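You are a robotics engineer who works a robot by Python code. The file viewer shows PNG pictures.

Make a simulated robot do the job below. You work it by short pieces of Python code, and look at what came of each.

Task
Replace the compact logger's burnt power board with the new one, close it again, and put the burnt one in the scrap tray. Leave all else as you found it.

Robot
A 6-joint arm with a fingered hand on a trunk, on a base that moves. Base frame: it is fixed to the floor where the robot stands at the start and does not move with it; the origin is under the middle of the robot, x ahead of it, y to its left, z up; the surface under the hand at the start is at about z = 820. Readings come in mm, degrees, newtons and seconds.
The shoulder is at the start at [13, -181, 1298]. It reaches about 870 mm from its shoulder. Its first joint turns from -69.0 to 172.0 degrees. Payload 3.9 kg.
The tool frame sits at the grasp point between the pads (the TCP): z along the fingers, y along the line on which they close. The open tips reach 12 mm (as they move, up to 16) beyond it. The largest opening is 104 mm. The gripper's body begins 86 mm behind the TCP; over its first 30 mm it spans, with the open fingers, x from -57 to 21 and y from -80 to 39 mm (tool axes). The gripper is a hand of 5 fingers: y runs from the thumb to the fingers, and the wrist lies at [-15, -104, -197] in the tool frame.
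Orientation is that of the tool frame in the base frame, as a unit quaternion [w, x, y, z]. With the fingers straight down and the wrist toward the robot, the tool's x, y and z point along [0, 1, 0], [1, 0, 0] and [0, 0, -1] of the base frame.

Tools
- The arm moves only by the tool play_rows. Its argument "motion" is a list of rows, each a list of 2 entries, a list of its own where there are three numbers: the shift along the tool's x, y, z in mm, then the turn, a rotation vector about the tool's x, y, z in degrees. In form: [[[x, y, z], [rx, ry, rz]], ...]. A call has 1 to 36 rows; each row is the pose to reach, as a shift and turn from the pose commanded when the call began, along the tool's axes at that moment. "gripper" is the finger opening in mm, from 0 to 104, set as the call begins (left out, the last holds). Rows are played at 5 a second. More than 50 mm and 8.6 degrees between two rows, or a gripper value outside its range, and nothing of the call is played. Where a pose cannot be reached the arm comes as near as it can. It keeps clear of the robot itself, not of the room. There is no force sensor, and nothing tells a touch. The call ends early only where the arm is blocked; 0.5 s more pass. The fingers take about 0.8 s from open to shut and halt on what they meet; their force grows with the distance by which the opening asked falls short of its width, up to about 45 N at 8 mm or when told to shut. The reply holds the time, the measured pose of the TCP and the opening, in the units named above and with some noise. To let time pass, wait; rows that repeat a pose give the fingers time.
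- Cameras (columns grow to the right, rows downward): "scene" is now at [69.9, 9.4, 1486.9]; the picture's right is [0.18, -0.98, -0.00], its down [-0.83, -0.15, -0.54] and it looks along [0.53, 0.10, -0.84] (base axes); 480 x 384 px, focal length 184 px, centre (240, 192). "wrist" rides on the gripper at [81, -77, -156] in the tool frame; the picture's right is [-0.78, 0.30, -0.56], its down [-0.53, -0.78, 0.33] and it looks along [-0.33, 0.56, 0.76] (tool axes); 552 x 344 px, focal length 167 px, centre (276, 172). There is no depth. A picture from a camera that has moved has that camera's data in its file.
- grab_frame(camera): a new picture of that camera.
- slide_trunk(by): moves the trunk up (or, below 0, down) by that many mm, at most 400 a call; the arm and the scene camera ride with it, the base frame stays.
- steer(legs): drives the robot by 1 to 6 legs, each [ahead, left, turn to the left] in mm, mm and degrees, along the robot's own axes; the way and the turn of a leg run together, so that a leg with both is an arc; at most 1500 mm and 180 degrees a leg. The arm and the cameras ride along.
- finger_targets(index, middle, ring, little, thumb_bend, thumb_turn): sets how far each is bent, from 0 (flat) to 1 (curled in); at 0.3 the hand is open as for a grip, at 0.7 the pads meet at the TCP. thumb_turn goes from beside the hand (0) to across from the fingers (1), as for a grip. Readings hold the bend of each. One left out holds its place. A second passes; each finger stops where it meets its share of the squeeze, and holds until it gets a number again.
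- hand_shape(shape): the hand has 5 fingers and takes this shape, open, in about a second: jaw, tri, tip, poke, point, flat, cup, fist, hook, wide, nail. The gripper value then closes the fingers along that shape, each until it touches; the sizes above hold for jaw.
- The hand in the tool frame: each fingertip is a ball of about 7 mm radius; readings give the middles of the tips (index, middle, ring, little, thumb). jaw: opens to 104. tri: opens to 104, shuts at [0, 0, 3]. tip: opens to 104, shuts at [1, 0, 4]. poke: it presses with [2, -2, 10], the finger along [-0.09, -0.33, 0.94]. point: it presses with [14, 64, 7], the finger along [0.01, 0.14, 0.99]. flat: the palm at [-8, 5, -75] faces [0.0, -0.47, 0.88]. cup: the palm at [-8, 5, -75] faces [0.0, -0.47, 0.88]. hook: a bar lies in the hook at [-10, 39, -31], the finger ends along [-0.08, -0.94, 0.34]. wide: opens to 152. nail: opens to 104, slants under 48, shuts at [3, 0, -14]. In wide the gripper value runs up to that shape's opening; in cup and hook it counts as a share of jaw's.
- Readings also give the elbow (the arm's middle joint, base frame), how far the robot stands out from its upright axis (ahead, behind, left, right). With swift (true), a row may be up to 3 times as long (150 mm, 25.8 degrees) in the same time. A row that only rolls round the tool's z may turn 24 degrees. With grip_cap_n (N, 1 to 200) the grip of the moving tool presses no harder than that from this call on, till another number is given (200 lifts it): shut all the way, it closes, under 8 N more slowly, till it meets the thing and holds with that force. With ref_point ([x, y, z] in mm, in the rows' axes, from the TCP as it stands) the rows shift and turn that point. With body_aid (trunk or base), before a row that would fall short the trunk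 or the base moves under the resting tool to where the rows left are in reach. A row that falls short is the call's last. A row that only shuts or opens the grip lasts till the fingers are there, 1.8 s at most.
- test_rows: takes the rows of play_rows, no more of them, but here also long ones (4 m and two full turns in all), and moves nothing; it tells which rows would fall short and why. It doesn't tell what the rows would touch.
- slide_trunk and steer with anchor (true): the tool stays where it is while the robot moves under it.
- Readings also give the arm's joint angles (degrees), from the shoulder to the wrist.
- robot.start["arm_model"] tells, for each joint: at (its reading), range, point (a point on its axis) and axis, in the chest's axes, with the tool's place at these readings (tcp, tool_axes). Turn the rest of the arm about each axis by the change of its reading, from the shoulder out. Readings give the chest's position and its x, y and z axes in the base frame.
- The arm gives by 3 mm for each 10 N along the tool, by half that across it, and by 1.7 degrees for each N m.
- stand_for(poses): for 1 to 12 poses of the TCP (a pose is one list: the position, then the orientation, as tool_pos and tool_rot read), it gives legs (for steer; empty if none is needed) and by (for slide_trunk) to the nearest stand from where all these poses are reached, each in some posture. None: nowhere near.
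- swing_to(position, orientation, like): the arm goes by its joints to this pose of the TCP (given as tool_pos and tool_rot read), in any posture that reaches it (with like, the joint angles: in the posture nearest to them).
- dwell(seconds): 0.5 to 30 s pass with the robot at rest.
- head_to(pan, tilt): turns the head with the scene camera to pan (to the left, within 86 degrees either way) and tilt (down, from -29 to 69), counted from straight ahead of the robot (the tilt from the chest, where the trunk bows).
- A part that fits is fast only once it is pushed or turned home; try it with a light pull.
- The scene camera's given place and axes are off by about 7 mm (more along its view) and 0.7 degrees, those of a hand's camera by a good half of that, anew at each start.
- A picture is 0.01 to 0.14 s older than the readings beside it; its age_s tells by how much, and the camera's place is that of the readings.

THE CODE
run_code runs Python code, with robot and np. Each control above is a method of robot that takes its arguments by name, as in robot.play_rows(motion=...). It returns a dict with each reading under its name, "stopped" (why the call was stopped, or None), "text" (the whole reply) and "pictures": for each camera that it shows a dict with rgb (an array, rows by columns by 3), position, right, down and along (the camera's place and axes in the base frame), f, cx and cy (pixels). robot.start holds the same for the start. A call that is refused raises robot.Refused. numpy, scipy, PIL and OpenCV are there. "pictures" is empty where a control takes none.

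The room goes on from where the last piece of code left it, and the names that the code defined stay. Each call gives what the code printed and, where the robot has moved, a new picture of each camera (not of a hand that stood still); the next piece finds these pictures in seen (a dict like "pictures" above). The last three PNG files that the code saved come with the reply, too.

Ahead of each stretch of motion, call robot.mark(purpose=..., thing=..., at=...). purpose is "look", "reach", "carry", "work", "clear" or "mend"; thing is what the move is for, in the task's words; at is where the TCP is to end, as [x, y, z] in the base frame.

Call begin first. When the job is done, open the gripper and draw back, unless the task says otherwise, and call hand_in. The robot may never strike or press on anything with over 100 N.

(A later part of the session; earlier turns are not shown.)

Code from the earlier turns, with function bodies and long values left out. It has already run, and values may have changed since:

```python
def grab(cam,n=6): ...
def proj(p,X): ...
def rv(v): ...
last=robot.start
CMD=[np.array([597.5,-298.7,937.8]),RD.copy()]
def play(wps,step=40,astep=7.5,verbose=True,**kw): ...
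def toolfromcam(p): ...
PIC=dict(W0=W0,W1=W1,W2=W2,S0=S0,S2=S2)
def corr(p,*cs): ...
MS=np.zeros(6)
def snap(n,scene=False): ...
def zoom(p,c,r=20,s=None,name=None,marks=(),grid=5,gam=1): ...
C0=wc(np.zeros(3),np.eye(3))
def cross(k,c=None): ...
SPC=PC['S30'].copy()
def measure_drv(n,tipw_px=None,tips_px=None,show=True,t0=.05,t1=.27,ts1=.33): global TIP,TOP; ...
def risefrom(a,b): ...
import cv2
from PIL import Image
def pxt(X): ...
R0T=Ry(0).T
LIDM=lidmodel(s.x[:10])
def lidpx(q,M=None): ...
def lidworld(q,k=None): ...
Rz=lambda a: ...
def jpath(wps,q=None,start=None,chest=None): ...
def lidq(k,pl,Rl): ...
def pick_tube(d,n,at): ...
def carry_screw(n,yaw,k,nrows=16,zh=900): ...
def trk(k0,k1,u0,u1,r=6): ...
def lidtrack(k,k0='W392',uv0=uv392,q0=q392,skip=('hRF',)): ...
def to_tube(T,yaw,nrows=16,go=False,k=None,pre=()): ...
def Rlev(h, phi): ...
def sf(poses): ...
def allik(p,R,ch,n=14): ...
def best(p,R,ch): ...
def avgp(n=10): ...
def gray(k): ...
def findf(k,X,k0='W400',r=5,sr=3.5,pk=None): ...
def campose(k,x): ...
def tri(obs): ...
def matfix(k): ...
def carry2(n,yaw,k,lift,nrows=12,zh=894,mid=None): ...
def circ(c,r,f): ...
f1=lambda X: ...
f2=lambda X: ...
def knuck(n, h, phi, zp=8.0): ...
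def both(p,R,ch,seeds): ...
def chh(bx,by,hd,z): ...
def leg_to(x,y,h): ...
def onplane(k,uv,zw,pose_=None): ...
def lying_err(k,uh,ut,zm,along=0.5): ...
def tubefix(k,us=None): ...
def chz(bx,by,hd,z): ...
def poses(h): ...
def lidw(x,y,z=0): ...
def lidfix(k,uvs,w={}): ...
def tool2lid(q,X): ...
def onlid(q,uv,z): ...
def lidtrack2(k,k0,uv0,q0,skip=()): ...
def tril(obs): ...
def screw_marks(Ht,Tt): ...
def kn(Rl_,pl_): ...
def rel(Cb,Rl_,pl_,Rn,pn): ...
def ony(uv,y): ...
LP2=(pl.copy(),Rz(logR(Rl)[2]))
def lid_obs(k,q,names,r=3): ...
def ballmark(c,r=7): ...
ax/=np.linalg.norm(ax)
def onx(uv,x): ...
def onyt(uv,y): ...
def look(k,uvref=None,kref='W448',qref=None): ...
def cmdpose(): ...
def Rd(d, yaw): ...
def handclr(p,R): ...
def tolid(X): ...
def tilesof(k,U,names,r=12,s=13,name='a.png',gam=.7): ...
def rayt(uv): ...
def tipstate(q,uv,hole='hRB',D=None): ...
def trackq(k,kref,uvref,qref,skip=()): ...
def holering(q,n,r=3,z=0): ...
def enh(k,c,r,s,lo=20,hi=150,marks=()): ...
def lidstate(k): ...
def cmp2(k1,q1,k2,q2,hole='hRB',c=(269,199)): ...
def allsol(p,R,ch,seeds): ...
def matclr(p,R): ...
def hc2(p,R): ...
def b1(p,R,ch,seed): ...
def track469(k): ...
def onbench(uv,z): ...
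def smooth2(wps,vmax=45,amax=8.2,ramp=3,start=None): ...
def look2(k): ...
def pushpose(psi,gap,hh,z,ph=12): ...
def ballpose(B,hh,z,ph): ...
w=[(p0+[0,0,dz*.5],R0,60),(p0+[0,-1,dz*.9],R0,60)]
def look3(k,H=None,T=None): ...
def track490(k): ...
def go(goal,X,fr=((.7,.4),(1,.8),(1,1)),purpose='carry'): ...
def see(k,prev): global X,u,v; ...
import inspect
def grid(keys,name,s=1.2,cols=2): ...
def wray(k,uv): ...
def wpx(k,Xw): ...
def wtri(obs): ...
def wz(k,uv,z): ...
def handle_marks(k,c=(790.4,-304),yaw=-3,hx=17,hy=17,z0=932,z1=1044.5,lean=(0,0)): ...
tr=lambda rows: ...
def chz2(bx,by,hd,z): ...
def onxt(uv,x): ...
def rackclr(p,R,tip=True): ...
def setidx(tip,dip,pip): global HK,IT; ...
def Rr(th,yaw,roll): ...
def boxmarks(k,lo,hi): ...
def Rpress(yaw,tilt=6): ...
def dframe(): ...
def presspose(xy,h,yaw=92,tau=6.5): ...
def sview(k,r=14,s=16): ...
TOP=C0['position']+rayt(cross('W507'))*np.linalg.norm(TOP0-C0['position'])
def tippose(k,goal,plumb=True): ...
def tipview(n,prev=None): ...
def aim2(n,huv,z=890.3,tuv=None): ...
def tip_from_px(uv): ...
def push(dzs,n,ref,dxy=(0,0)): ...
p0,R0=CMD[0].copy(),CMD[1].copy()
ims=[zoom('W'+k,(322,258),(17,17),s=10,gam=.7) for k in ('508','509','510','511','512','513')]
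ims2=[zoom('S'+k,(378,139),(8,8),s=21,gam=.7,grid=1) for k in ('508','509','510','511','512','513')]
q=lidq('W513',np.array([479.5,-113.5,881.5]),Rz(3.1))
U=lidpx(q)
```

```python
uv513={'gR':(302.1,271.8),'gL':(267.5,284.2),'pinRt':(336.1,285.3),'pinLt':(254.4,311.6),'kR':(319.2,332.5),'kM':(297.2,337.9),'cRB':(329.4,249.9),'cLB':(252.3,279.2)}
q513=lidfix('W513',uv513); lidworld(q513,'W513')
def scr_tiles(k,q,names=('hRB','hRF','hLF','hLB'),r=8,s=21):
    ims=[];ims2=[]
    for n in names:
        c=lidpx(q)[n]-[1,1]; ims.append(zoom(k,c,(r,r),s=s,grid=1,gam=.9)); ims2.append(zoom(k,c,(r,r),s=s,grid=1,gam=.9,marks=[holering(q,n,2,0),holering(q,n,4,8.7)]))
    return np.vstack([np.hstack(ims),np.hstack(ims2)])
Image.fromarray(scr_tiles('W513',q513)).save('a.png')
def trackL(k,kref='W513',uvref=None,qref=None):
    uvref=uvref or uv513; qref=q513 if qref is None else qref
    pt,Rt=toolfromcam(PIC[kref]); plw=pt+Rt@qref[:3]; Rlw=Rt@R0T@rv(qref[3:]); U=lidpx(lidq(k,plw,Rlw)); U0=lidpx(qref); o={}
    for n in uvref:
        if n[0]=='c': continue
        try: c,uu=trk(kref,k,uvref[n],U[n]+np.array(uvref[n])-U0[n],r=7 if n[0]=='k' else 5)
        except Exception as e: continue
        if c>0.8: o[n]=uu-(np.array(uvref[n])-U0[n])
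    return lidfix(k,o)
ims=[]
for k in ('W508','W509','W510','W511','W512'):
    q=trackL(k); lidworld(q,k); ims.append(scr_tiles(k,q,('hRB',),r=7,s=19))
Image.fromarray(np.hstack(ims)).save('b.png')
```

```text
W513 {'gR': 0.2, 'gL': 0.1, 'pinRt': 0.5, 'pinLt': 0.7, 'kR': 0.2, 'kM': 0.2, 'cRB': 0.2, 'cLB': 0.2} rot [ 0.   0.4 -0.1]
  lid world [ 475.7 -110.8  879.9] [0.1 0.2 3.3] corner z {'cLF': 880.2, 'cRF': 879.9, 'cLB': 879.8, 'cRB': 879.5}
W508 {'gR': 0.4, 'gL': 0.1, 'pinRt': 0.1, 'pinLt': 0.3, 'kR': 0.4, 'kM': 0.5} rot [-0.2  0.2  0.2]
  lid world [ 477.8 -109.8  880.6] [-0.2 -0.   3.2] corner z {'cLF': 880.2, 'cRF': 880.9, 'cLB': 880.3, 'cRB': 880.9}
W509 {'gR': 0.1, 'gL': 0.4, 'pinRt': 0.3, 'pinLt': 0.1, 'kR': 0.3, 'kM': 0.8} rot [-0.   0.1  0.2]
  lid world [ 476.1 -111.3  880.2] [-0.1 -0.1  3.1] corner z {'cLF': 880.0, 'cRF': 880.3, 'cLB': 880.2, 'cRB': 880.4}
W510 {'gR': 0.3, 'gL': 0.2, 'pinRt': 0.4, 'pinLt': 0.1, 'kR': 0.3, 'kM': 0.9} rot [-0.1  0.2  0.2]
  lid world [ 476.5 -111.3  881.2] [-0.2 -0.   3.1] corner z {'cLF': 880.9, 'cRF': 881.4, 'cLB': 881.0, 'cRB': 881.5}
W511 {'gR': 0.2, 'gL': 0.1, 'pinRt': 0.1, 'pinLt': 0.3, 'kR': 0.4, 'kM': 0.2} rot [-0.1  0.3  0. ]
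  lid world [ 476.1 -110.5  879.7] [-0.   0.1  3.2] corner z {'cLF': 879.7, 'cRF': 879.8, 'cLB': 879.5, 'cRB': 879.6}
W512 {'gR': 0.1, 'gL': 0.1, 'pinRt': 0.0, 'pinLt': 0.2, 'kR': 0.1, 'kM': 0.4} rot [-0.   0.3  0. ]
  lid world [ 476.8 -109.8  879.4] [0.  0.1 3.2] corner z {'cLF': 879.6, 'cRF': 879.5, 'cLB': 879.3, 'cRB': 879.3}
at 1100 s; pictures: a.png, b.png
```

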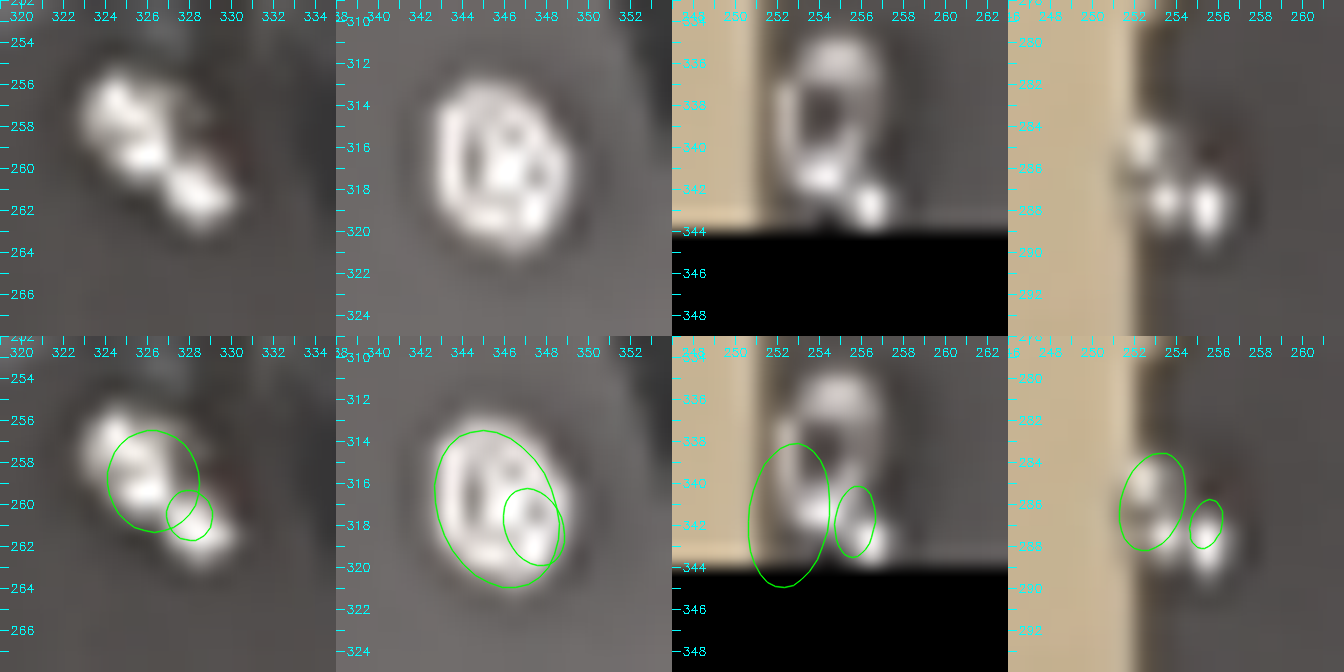

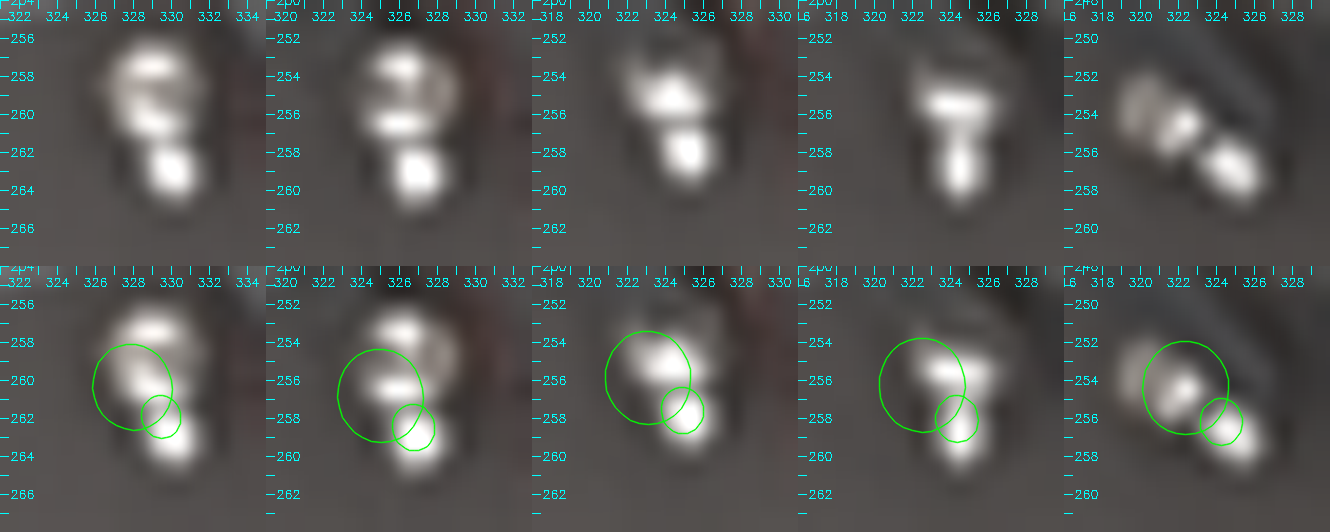

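```python
TIP=tip_from_px((326.2,254.2))
measure_drv('513',tips_px=np.array([382.9,136.9]),t0=.04,t1=.25)
p,R=toolfromcam(PIC['W513']); print('tip',p+R@TIP,'axis',R@(TIP-TOP)/220.2)
cs=corr(PIC['S513'],MS,SPC); pl,Rl=lidworld(q513,'W513')
for n in ('hRB','hRF','hLF','hLB','gL','gR','kM','cRB','cLB','cLF','cRF'): print(n,(pl+Rl@np.array(LIDM[n],float)).round(1),proj(cs,pl+Rl@np.array(LIDM[n],float)).round(2))
zoom('S513',(358,152),(38,26),s=18,gam=.7,grid=2,marks=[proj(cs,pl+Rl@np.array(LIDM[n],float)) for n in ('hRB','hRF','hLF','hLB','gL','gR','kM','kL','kR','cRB','cLB','cLF','cRF','pinLt','pinRt')],name='b.png')
```

```text
TOP [ 51.54  -1.98 -17.22] TIP [-156.86   -7.53   53.34] px [327.53 254.64] sc 11.4 13.1 res [-0.3 -0.6  0.   2.3 -1.8  0.5 -0.1  0.3  0.9 -1.   0.5]
tip [ 528.32 -196.93  903.19] axis [-0.01 -0.02 -1.  ]
  lid world [ 475.7 -110.8  879.9] [0.1 0.2 3.3] corner z {'cLF': 880.2, 'cRF': 879.9, 'cLB': 879.8, 'cRB': 879.5}
hRB [ 528.3 -188.9  879.6] [375.94 141.73]
hRF [ 448.1 -193.5  879.8] [381.7  158.87]
hLF [438.9 -31.8 880.1] [332.86 155.28]
hLB [519.1 -27.2 879.9] [330.02 138.66]
gL [509.8 -72.6 903.1] [346.11 137.05]
gR [ 513.9 -144.9  903. ] [367.51 138.46]
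kM [ 435.2 -113.1  885.4] [358.36 157.9 ]
cRB [ 545.4 -196.6  879.5] [377.29 138.59]
cLB [535.2 -17.6 879.8] [327.1 135.3]
cLF [406.1 -25.  880.2] [331.49 162.38]
cRF [ 416.3 -204.   879.9] [386.95 166.61]
b.png origin 320 126 scale 18
at 1100 s; pictures: a.png, b.png
```

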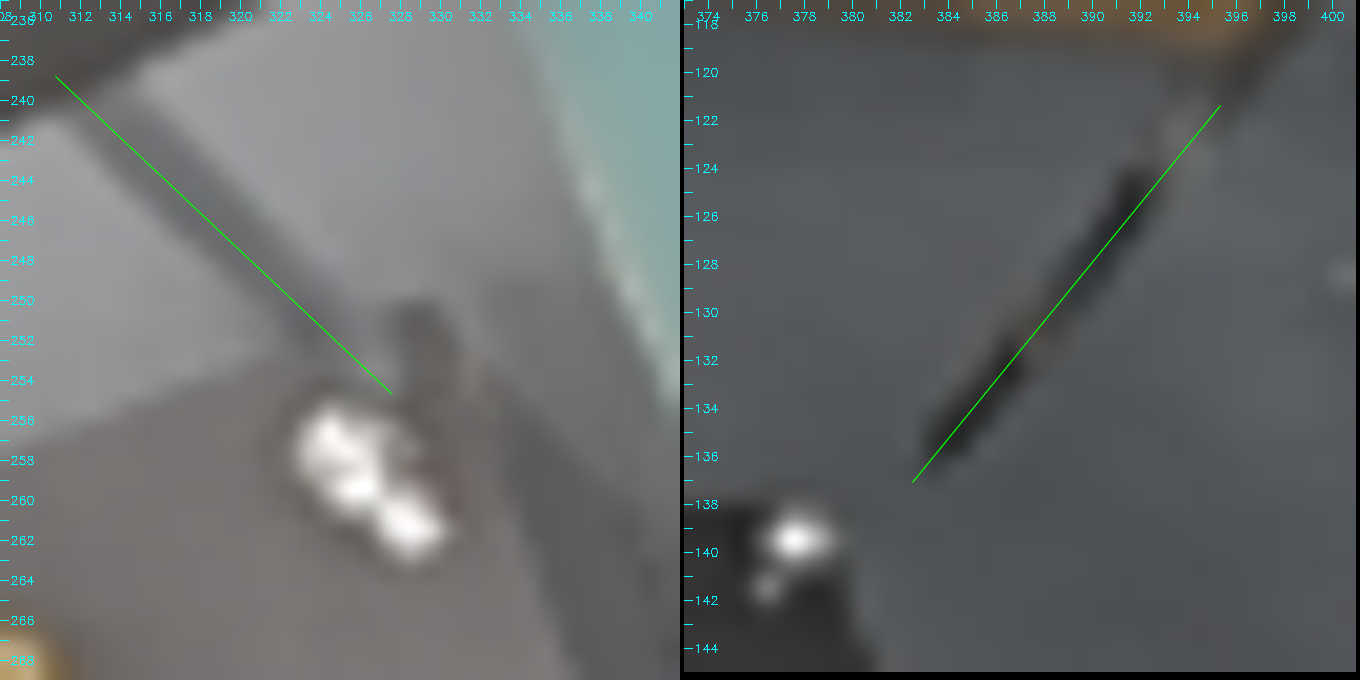

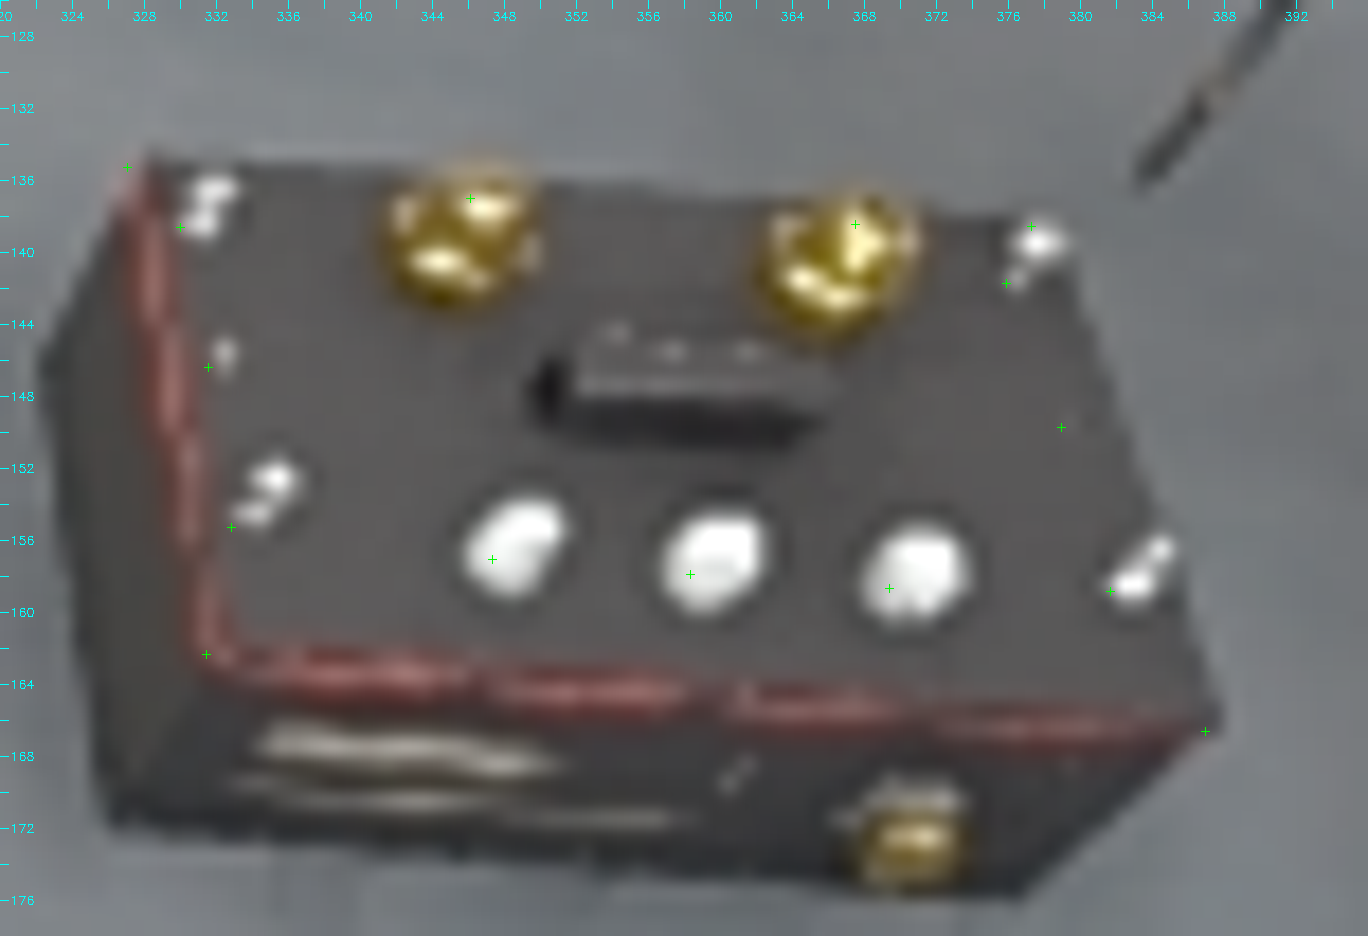

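```python
from scipy.ndimage import map_coordinates as mc
def lum(k): return PIC[k]['rgb'].astype(float).mean(-1)
def prof(I,a,b,w,n=30):
    d=(b-a)/np.linalg.norm(b-a); nn=np.array([-d[1],d[0]]); P=a+(b-a)*np.linspace(0,1,n)[:,None]; Q=P[None]+w[:,None,None]*nn
    return mc(I,[Q[...,1]-.5,Q[...,0]-.5],order=3,mode='nearest').mean(1),nn
def edgeoff(I,a,b,r=2.5):
    w=np.arange(-r,r+.01,.05); pr,nn=prof(I,a,b,w); g=np.abs(np.gradient(pr)); i=g.argmax(); m=(np.abs(w-w[i])<.8); return (w[m]*g[m]**2).sum()/(g[m]**2).sum(),nn
def lid_in(k,q):
    p,R=toolfromcam(PIC[k]); return p+R@q[:3],R@R0T@rv(q[3:])
def scam(n,q,verbose=True):
    pl,Rl=lid_in('W'+n,q); cs=corr(PIC['S'+n],MS,SPC); P0=lambda X: proj(cs,pl+Rl@np.array(X,float)); I=lum('S'+n); off=np.array([.8,-.4])
    E=[((64.6,70,0),(64.6,52,0)),((64.6,14,0),(64.6,-14,0)),((64.6,-52,0),(64.6,-68,0)),((35,-89.6,0),(-12,-89.6,0)),((-48,-89.6,0),(-60,-89.6,0))]
    for it in range(2):
        A_=[];b_=[]
        for a,b in E:
            o,nn=edgeoff(I,P0(a)+off,P0(b)+off,1.6); A_.append(nn); b_.append(o)
        W=np.array([.6,1,.6,1,.5]); d=np.linalg.lstsq(np.array(A_)*W[:,None],np.array(b_)*W,rcond=None)[0]; off=off+d
    if verbose: print(' scene off',off.round(2),'res',(np.array(b_)-np.array(A_)@d).round(2))
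    return lambda X: P0(X)+off
QL={}
for n in ('508','509','510','511','512','513'):
    QL[n]=q513 if n=='513' else trackL('W'+n); S_=scam(n,QL[n]); print('   ',[S_(np.array(LIDM[h],float)+[0,0,8.7]).round(2) for h in ('hRB','hRF','hLF','hLB')])
import matplotlib; matplotlib.use('Agg'); import matplotlib.pyplot as plt
fig,ax=plt.subplots(2,2,figsize=(13,8)); w=np.arange(-6,6,.1); Ap=lambda t:TIP+(TOP-TIP)*t
for j,(t0,t1) in enumerate(((.28,.2),(.2,.1))):
    a,b=pxt(Ap(t0))[0],pxt(Ap(t1))[0]; print(a,b)
    for c in range(3): ax[0,j].plot(w,prof(PIC['W513']['rgb'][...,c].astype(float),a,b,w)[0],'rgb'[c])
    S_=scam('513',q513,False); a,b=S_(tool2lid(q513,Ap(t0))),S_(tool2lid(q513,Ap(t1-.07)))
    for c in range(3): ax[1,j].plot(w/2,prof(PIC['S513']['rgb'][...,c].astype(float),a,b,w/2)[0],'rgb'[c])
    ax[0,j].grid(); ax[1,j].grid()
plt.savefig('a.png',dpi=80); plt.close()
```

```text
W508 {'gR': 0.4, 'gL': 0.1, 'pinRt': 0.1, 'pinLt': 0.3, 'kR': 0.4, 'kM': 0.5} rot [-0.2  0.2  0.2]
 scene off [1.09 0.07] res [-0.26 -0.27  1.01 -0.01  0.05]
    [array([378.43, 139.31]), array([384.25, 156.57]), array([334.68, 153.08]), array([331.84, 136.36])]
W509 {'gR': 0.1, 'gL': 0.4, 'pinRt': 0.3, 'pinLt': 0.1, 'kR': 0.3, 'kM': 0.8} rot [-0.   0.1  0.2]
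 scene off [ 0.79 -0.34] res [-0.27 -0.32  1.17 -0.    0.  ]
    [array([378.56, 139.47]), array([384.37, 156.78]), array([334.79, 153.17]), array([331.97, 136.4 ])]
W510 {'gR': 0.3, 'gL': 0.2, 'pinRt': 0.4, 'pinLt': 0.1, 'kR': 0.3, 'kM': 0.9} rot [-0.1  0.2  0.2]
 scene off [ 0.61 -0.08] res [-0.28 -0.31  1.16 -0.01  0.03]
    [array([378.5 , 139.41]), array([384.36, 156.71]), array([334.71, 153.17]), array([331.85, 136.41])]
W511 {'gR': 0.2, 'gL': 0.1, 'pinRt': 0.1, 'pinLt': 0.3, 'kR': 0.4, 'kM': 0.2} rot [-0.1  0.3  0. ]
 scene off [ 1.35 -0.47] res [-0.29 -0.32  1.18  0.02 -0.09]
    [array([378.6 , 139.48]), array([384.47, 156.67]), array([335.13, 153.07]), array([332.25, 136.41])]
W512 {'gR': 0.1, 'gL': 0.1, 'pinRt': 0.0, 'pinLt': 0.2, 'kR': 0.1, 'kM': 0.4} rot [-0.   0.3  0. ]
 scene off [ 1.62 -0.31] res [-0.33 -0.31  1.19  0.03 -0.1 ]
    [array([378.63, 139.54]), array([384.48, 156.71]), array([335.2, 153.1]), array([332.32, 136.46])]
 scene off [ 1.32 -0.47] res [-0.3  -0.33  1.2  -0.02  0.09]
    [array([378.75, 139.49]), array([384.68, 156.72]), array([335.23, 153.13]), array([332.3 , 136.41])]
Traceback (most recent call last):
  File "code712", line 23, in <module>
    import matplotlib; matplotlib.use('Agg'); import matplotlib.pyplot as plt
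    ^^^^^^^^^^^^^^^^^
ModuleNotFoundError: No module named 'matplotlib'
at 1100 s; pictures: none, as the robot has not moved
```

```python
def scam(n,q,verbose=True):
    pl,Rl=lid_in('W'+n,q); cs=corr(PIC['S'+n],MS,SPC); P0=lambda X: proj(cs,pl+Rl@np.array(X,float)); I=lum('S'+n); off=np.array([.8,-.4])
    E=[((64.6,70,0),(64.6,52,0)),((64.6,14,0),(64.6,-14,0)),((45,-89.6,0),(15,-89.6,0)),((15,-89.6,0),(-15,-89.6,0)),((-48,-89.6,0),(-60,-89.6,0))]
    for it in range(2):
        A_=[];b_=[]
        for a,b in E:
            o,nn=edgeoff(I,P0(a)+off,P0(b)+off,1.6); A_.append(nn); b_.append(o)
        W=np.array([.6,1,1,1,.5]); d=np.linalg.lstsq(np.array(A_)*W[:,None],np.array(b_)*W,rcond=None)[0]; off=off+d
    if verbose: print(' scene off',off.round(2),'res',(np.array(b_)-np.array(A_)@d).round(2))
    return lambda X: P0(X)+off
Ap=lambda t:TIP+(TOP-TIP)*t
def strip(k,a,b,w,s,lo=None,hi=None):
    d=(b-a)/np.linalg.norm(b-a); nn=np.array([-d[1],d[0]]); L=np.linalg.norm(b-a); t=np.arange(0,L+4,1/s); ww=np.arange(-w,w,1/s)
    Q=a+t[None,:,None]*d+ww[:,None,None]*nn; im=np.stack([mc(PIC[k]['rgb'][...,c].astype(float),[Q[...,1]-.5,Q[...,0]-.5],order=3,mode='nearest') for c in range(3)],-1)
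    lo=np.percentile(im,1) if lo is None else lo; hi=np.percentile(im,93) if hi is None else hi; im=np.ascontiguousarray((255*np.clip((im-lo)/(hi-lo),0,1)).astype(np.uint8))
    for x in range(0,int(L*s),int(s*2)): cv2.line(im,(x,int(w*s)),(x+s//2,int(w*s)),(0,255,0),1)
    cv2.line(im,(int(L*s),int(w*s)-s//2),(int(L*s),int(w*s)+s//2),(0,255,0),1); return im
def bitview(n,q,name='a.png',extra=()):
    S_=scam(n,q); A1=strip('W'+n,pxt(Ap(.3))[0],pxt(TIP)[0],5,40); A2=strip('S'+n,S_(tool2lid(q,Ap(.33))),S_(tool2lid(q,TIP)),4,40)
    Wd=max(A1.shape[1],A2.shape[1]); pad=lambda a:np.pad(a,((0,4),(0,Wd-a.shape[1]),(0,0)))
    Image.fromarray(np.vstack([pad(A1),pad(A2)])).save(name)
bitview('513',q513); print(tool2lid(q513,TIP)-LIDM['hRB'])
q=QL['512']; o=tool2lid(q,C0['position']); d=tool2lid(q,C0['position']+rayt((326.3,254.5)))-o; s=-o[2]/d[2]; print('W512 tip on lid',o+d*s-LIDM['hRB'],'dist',s,'now',np.linalg.norm(TIP-C0['position']))
```

```text
scene off [ 1.19 -0.79] res [ 0.02 -0.01  0.01 -0.03  0.07]
[-0.52 -7.98 23.6 ]
W512 tip on lid [ 1.41 -4.38  0.  ] dist 335.2761505290552 now 331.96226924726625
at 1100 s; pictures: a.png
```

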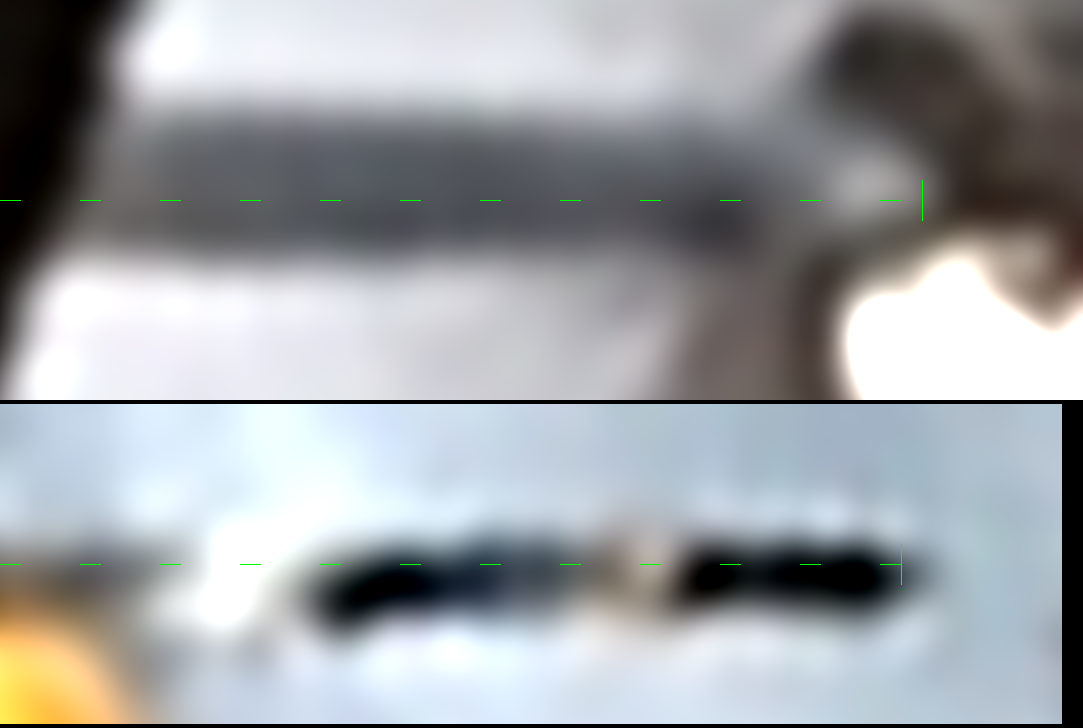

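```python
def lidvec2tool(q,v): return R0T@rv(q[3:])@np.asarray(v,float)
TIP=TIP+lidvec2tool(q513,(1.4,.2,0)); print(pxt(TIP))
def tip_to(n,q,hole,off,plumb=True):
    pl,Rl=lid_in('W'+n,q); return tippose('W'+n,pl+Rl@(np.array(LIDM[hole],float)+off),plumb)
def lookb(n,hole,r=9):
    snap(n,True); q=trackL('W'+n); QL[n]=q; S_=scam(n,q); k='W'+n
    print('cross',cross(k).round(2),'tip-hole',(tool2lid(q,TIP)-LIDM[hole]).round(2),'tip px',pxt(TIP)[0].round(2))
    c=lidpx(q)[hole]-[2.5,2.5]; hs=S_(np.array(LIDM[hole],float)+[0,0,8.7])
    ims=[zoom(k,c,(r,r),s=20,grid=1,gam=.75),zoom(k,c,(r,r),s=20,grid=1,gam=.75,marks=[holering(q,hole,2,0),holering(q,hole,4,8.7),pxt(TIP)[0]]),zoom('S'+n,hs+[1,-2],(r,r),s=20,grid=1,gam=.7,marks=[hs,S_(LIDM[hole])])]
    A1=strip(k,pxt(Ap(.3))[0],pxt(TIP)[0],4.5,38); A2=strip('S'+n,S_(tool2lid(q,Ap(.33))),S_(tool2lid(q,TIP)),3,38); top=np.hstack(ims)
    Wd=max(A1.shape[1],A2.shape[1],top.shape[1]); pad=lambda a:np.pad(a,((0,4),(0,Wd-a.shape[1]),(0,0)))
    Image.fromarray(np.vstack([pad(top),pad(A1),pad(A2)])).save('a.png'); return q
pg,Rg=tip_to('513',q513,'hRB',[-.5,-.3,8.7+3.5])
robot.mark(purpose='work', thing='lid screw', at=pg.round(1).tolist())
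play(smooth2([(pg+[0,0,4],Rg),(pg,Rg)],vmax=8,ramp=1)); q=lookb('514','hRB')
```

```text
[[327.14 253.87]]
t 1101.6 stop None pos [ 531.  -190.  1058.2] err [-0.6 -0.5  0.5] rerr [-0.1  0.1  0.1] w 25.3 q [41.2, 40.6, 0.0, 78.9, 78.0, -54.6, 40.0]
W514 {'gR': 0.0, 'gL': 0.1, 'pinRt': 0.1, 'pinLt': 0.1, 'kR': 0.3, 'kM': 0.3} rot [-0.   0.2  0.2]
 scene off [ 0.78 -0.52] res [ 0.01 -0.01  0.11 -0.1  -0.05]
cross [243.39 175.08] tip-hole [-1.72 -0.3  11.97] tip px [327.14 253.87]
at 1102 s; pictures: scene, wrist, a.png
```

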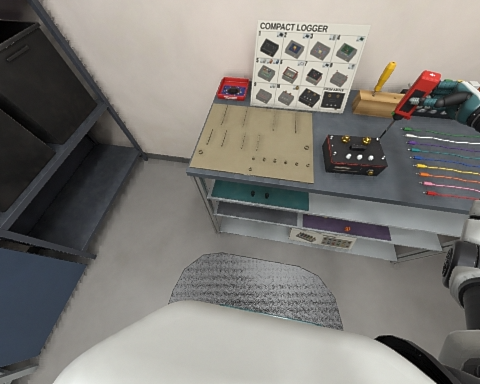

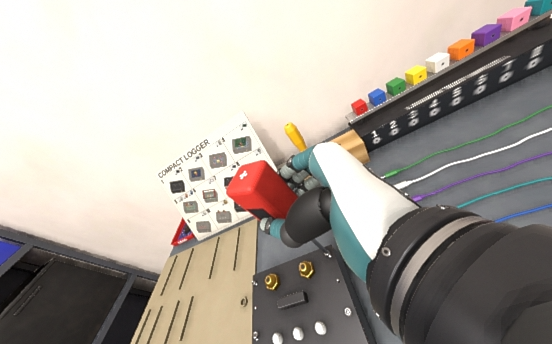

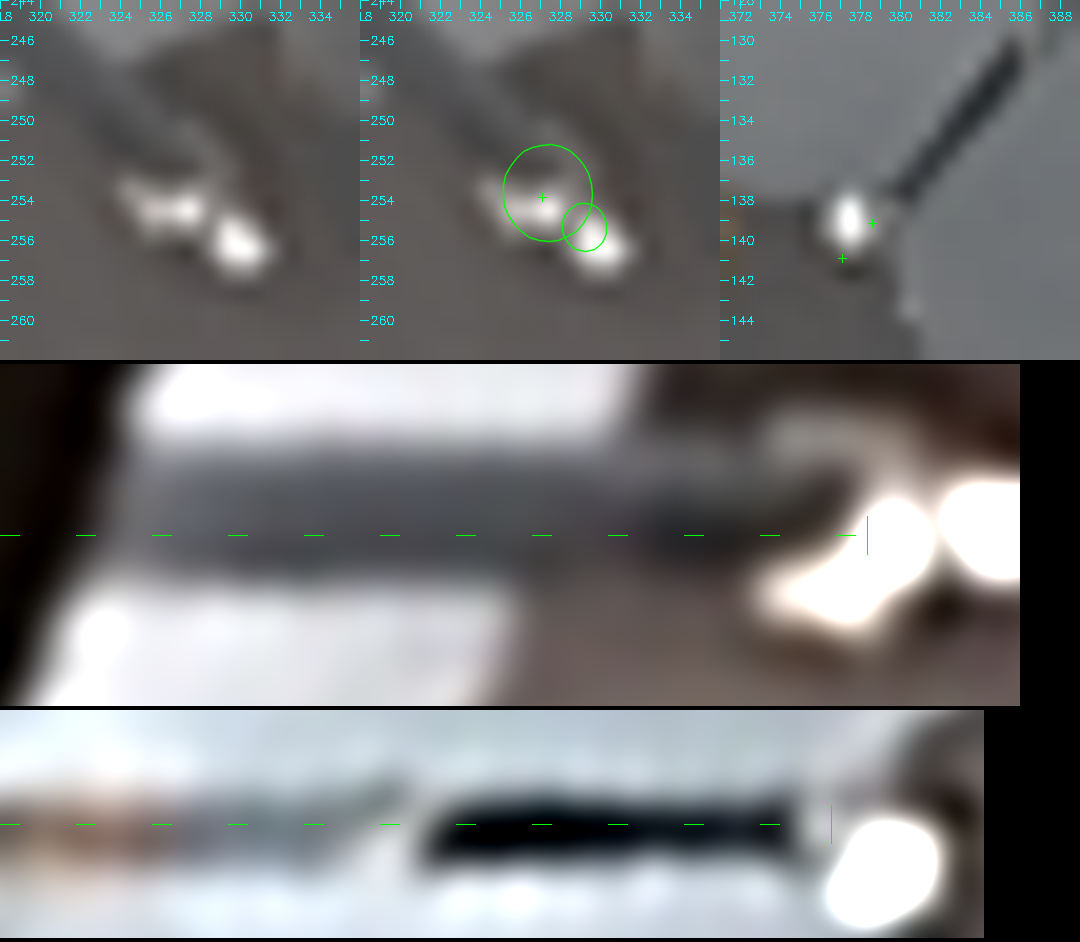

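```python
TIP=TIP+lidvec2tool(q,(1.2,-.5,0)); print(pxt(TIP),tool2lid(q,TIP)-LIDM['hRB'])
p0,R0=CMD[0].copy(),CMD[1].copy(); d=np.array([.8,.9,0])
play([(p0+d+[0,0,-z],R0,60) for z in (1,3,4.5,5.5)]); q=lookb('515','hRB'); print(risefrom('S514','S515'))
```

```text
[[327.17 253.07]] [-0.52 -0.8  11.97]
t 1102.9 stop None pos [ 531.  -188.1 1054.6] err [-1.4  0.5  2.4] rerr [-0.1 -0.1  0. ] w 25.3 q [41.2, 40.2, 0.0, 78.3, 78.0, -54.3, 39.1]
W515 {'gR': 0.2, 'gL': 0.1, 'pinRt': 0.1, 'pinLt': 0.0, 'kR': 0.2, 'kM': 0.1} rot [-0.   0.3  0.1]
 scene off [ 1.09 -0.41] res [-0.    0.   -0.04  0.08 -0.14]
cross [242.7  174.81] tip-hole [ 0.82 -0.27  8.74] tip px [327.17 253.07]
-3.7
at 1103 s; pictures: scene, wrist, a.png
```

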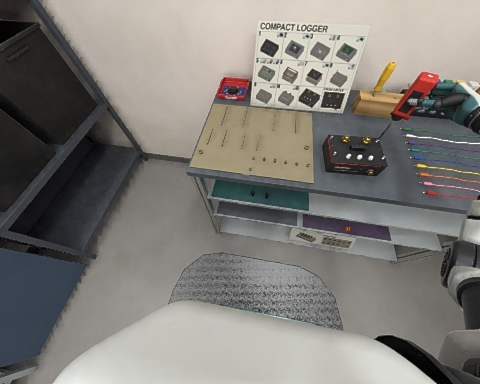

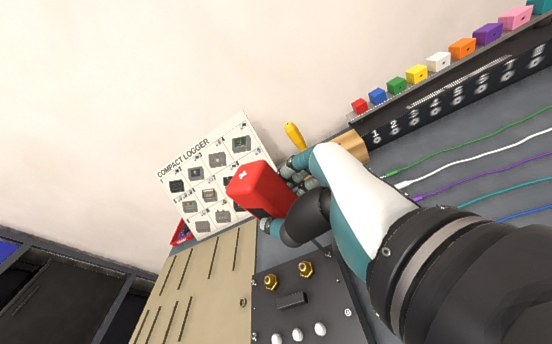

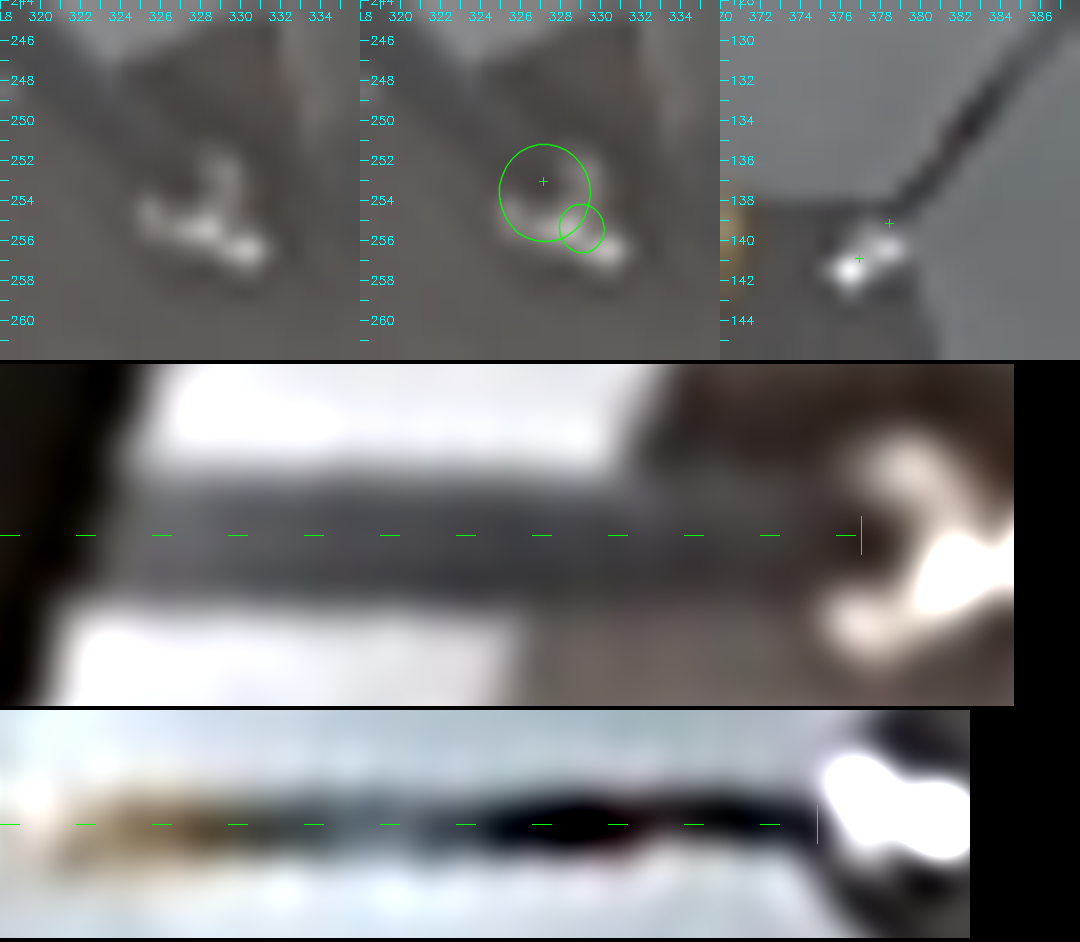

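```python
def push(dzs,n,ref,hole,dxy=(0,0)):
    p0,R0=CMD[0].copy(),CMD[1].copy()
    play([(p0+[dxy[0]*min(1,(i+1)/3),dxy[1]*min(1,(i+1)/3),-z],R0,60) for i,z in enumerate(dzs)]); q=lookb(n,hole)
    print('cmd z',CMD[0][2].round(1),'nose rise',risefrom('S'+ref,'S'+n),'tips',last['fingertips'][0],last['fingertips'][4]); return q
q=push([2,4,5.5,6.5,7,7.3,7.6,8,8.3,8.6],'516','515','hRB')
```

```text
t 1105.2 stop None pos [ 531.9 -189.  1051.7] err [-0.5 -0.4  8.1] rerr [-0.1 -0.8  0.2] w 25.3 q [40.9, 40.2, 0.0, 77.6, 79.0, -53.4, 37.5]
W516 {'gR': 0.1, 'gL': 0.1, 'pinRt': 0.1, 'pinLt': 0.2, 'kR': 0.4, 'kM': 0.5} rot [-0.1  0.3  0.1]
 scene off [ 1.21 -0.76] res [-0.02  0.01  0.03 -0.02 -0.08]
cross [241.88 173.18] tip-hole [ 3.17 -1.44  5.59] tip px [327.17 253.07]
cmd z 1043.6 nose rise -2.4 tips [5.7, 22.7, 4.0] [-0.1, -26.9, 3.0]
at 1106 s; pictures: scene, wrist, a.png
```

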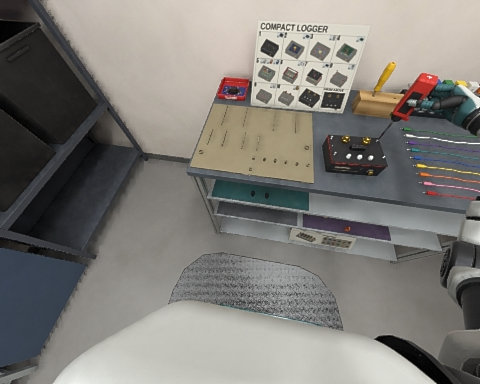

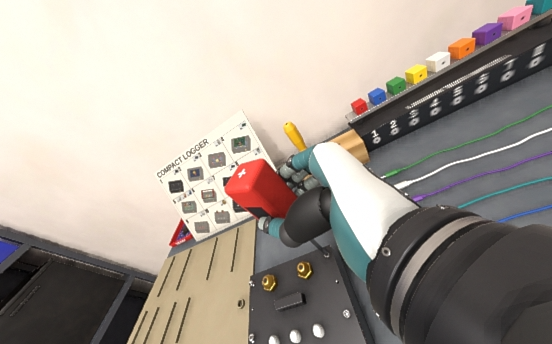

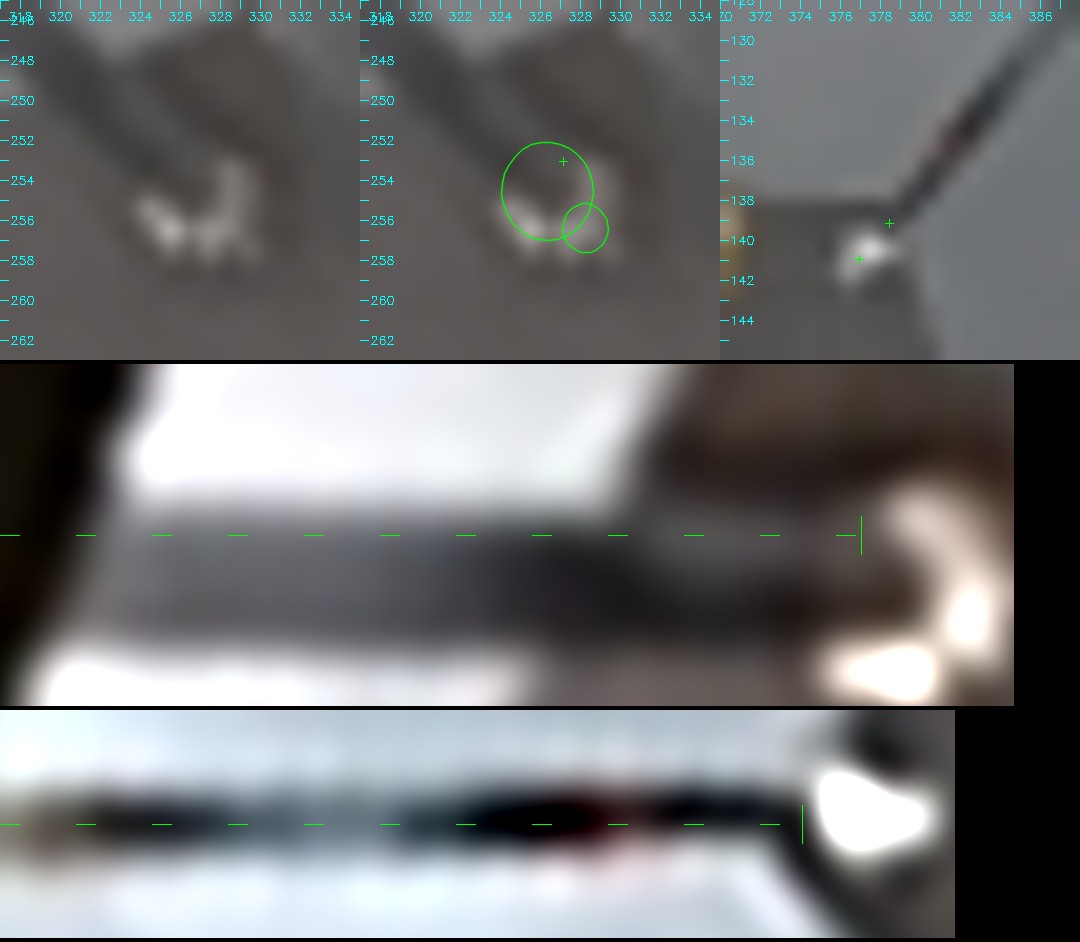

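```python
q=push([.2,.4,.6,.8,1,1.2,1.4,1.6,1.8,2],'517','515','hRB')
```

```text
t 1110.3 stop None pos [ 531.7 -189.5 1048.6] err [-0.7 -0.9  7. ] rerr [ 0.  -0.6  0.3] w 25.0 q [41.1, 39.9, 0.0, 77.2, 79.1, -53.8, 37.3]
W517 {'gR': 0.1, 'gL': 0.2, 'pinRt': 0.1, 'pinLt': 0.2, 'kR': 0.3, 'kM': 0.3} rot [ 0.   0.3 -0. ]
 scene off [ 1.35 -0.7 ] res [-0.    0.    0.01  0.   -0.05]
cross [241.63 173.36] tip-hole [ 2.43 -0.15  2.71] tip px [327.17 253.07]
cmd z 1041.6 nose rise -5.1 tips [5.7, 22.7, 4.0] [-0.1, -26.9, 3.0]
at 1111 s; pictures: scene, wrist, a.png
```

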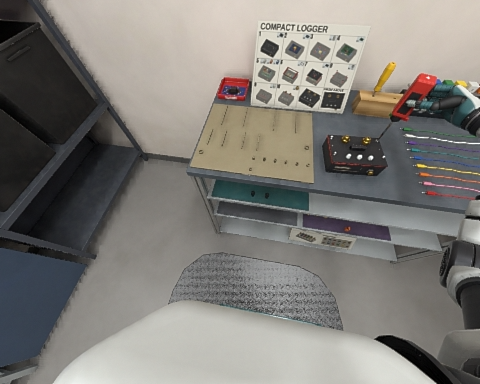

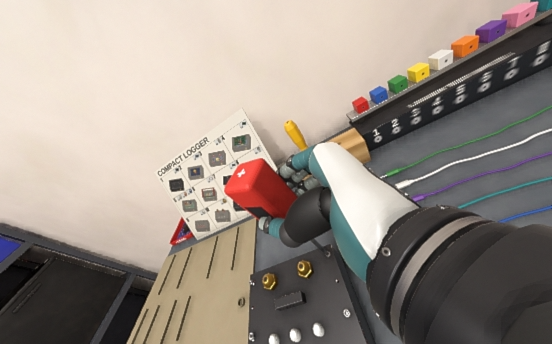

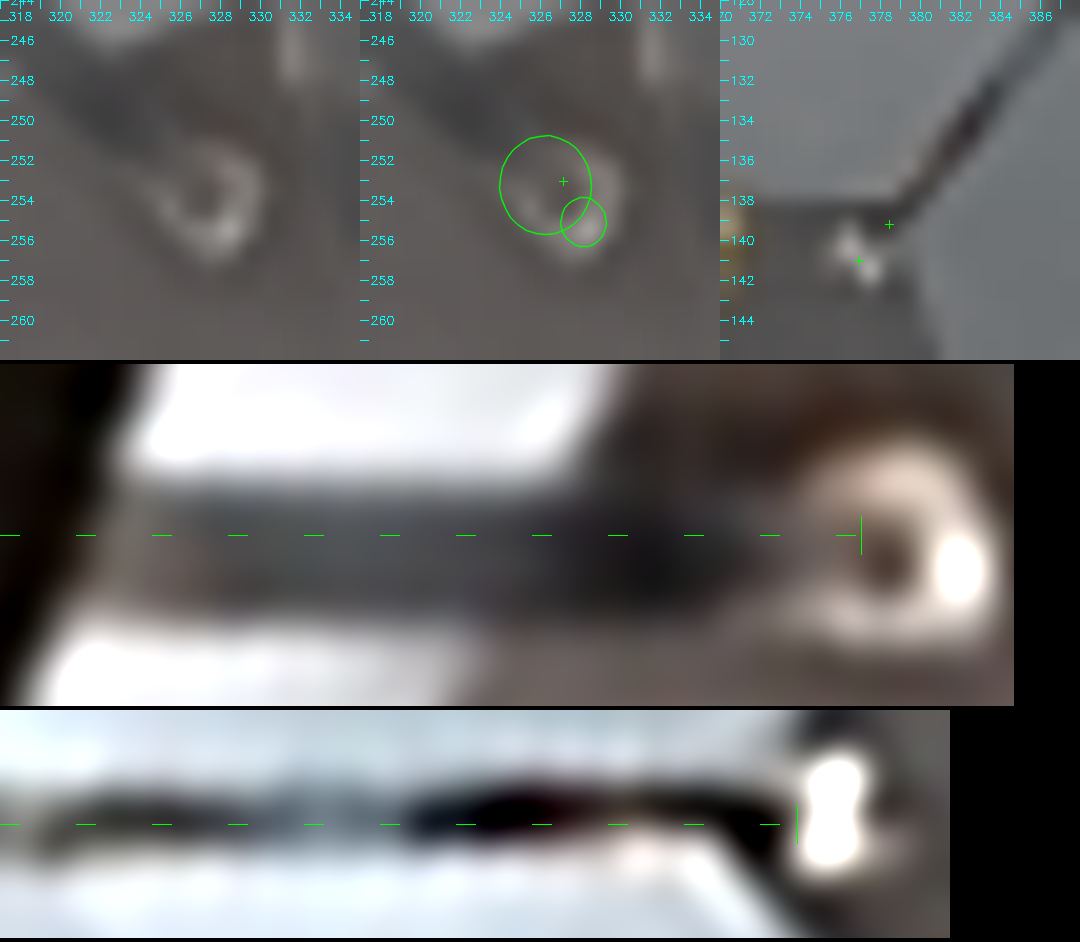

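```python
q=push([.4,.8,1,1,1,1],'518','517','hRB')
import time; t0=time.time(); a=grab('wrist'); print(robot.grab_frame(camera='wrist')['text'][:200])
```

```text
t 1114.7 stop None pos [ 530.7 -189.3 1046.7] err [-1.7 -0.7  6.1] rerr [ 0.1 -0.5  0.4] w 25.0 q [41.0, 40.0, 0.0, 77.1, 79.3, -53.7, 37.1]
W518 {'gR': 0.1, 'gL': 0.1, 'pinRt': 0.1, 'pinLt': 0.2, 'kR': 0.3, 'kM': 0.3} rot [-0.1  0.2  0. ]
 scene off [ 1.02 -0.52] res [-0.01  0.    0.01  0.   -0.06]
cross [241.41 173.05] tip-hole [ 2.03 -0.34  2.76] tip px [327.17 253.07]
cmd z 1040.6 nose rise 0.3 tips [5.7, 22.7, 4.0] [-0.1, -26.9, 3.0]
taken
at 1118 s; pictures: scene, wrist, a.png
```

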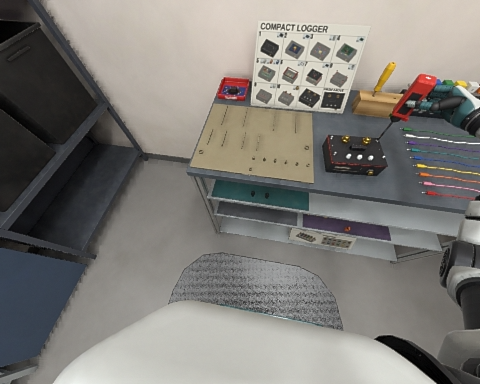

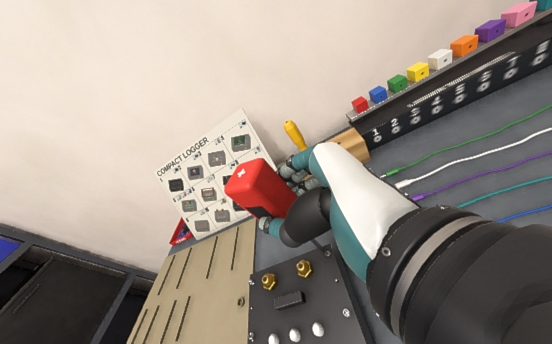

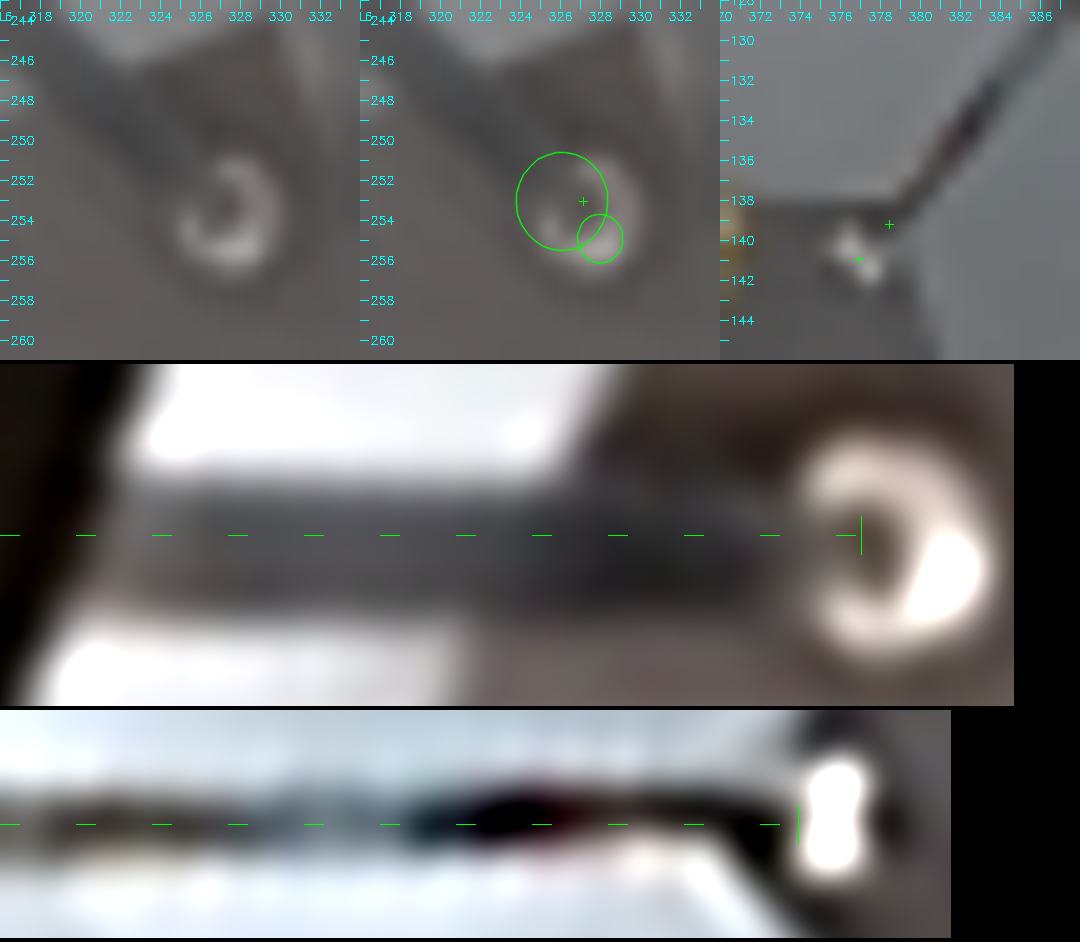

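```python
pl,Rl=lid_in('W515',QL['515']); LW=lambda hole,off: pl+Rl@(np.array(LIDM[hole],float)+off)
p0,R0=CMD[0].copy(),CMD[1].copy()
# command-frame offset from the last unloaded picture
cm514=np.array([531.6,-189.5,1057.7])
d=Rl@(np.array(LIDM['hLF'],float)+[2,-2,8.7+9]-np.array(LIDM['hRB'],float)-[-.52,-.8,11.97]); pg=cm514+d; print(pg)
wp=[(np.r_[p0[:2],1062],R0),(np.r_[p0[:2]+[-8,10],1082],R0),(np.r_[pg[:2]+[10,-18],1084],R0),(pg,R0)]
print(jpath(wp)[-1]); rows=smooth2(wp,vmax=32,ramp=2); t=tr(rows); print(len(rows),t[:24])
if t.startswith('every'):
    robot.mark(purpose='work', thing='lid screw', at=pg.round(1).tolist())
    play(rows); snap('519',True); print(cross('W519'))
    q=lidq('W519',pl,Rl); U=lidpx(q)
    zoom('W519',(345,235),(75,55),s=9,gam=.75,marks=[U[n] for n in ('cRB','cLB','cLF','gL','gR','kL','kM','kR','pinLt','pinRt')]+[holering(q,n) for n in ('hRB','hRF','hLB','hLF')]+[pxt(TIP)[0]],name='a.png')
```

```text
[ 444.99  -33.28 1063.38]
(np.float64(0.0), [21, 31, 118, 49, -55, 70], (152, 'logger', 13))
9 every row is in reach
fi
t 1122.3 stop None pos [ 443.4  -33.2 1065.9] err [-1.6  0.1  2.5] rerr [0.1 0.2 0.1] w 25.6 q [21.2, 30.9, 0.0, 118.7, 48.5, -56.2, 71.0]
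[242.18 173.32]
a.png origin 270 180 scale 9
at 1122 s; pictures: scene, wrist, a.png
```

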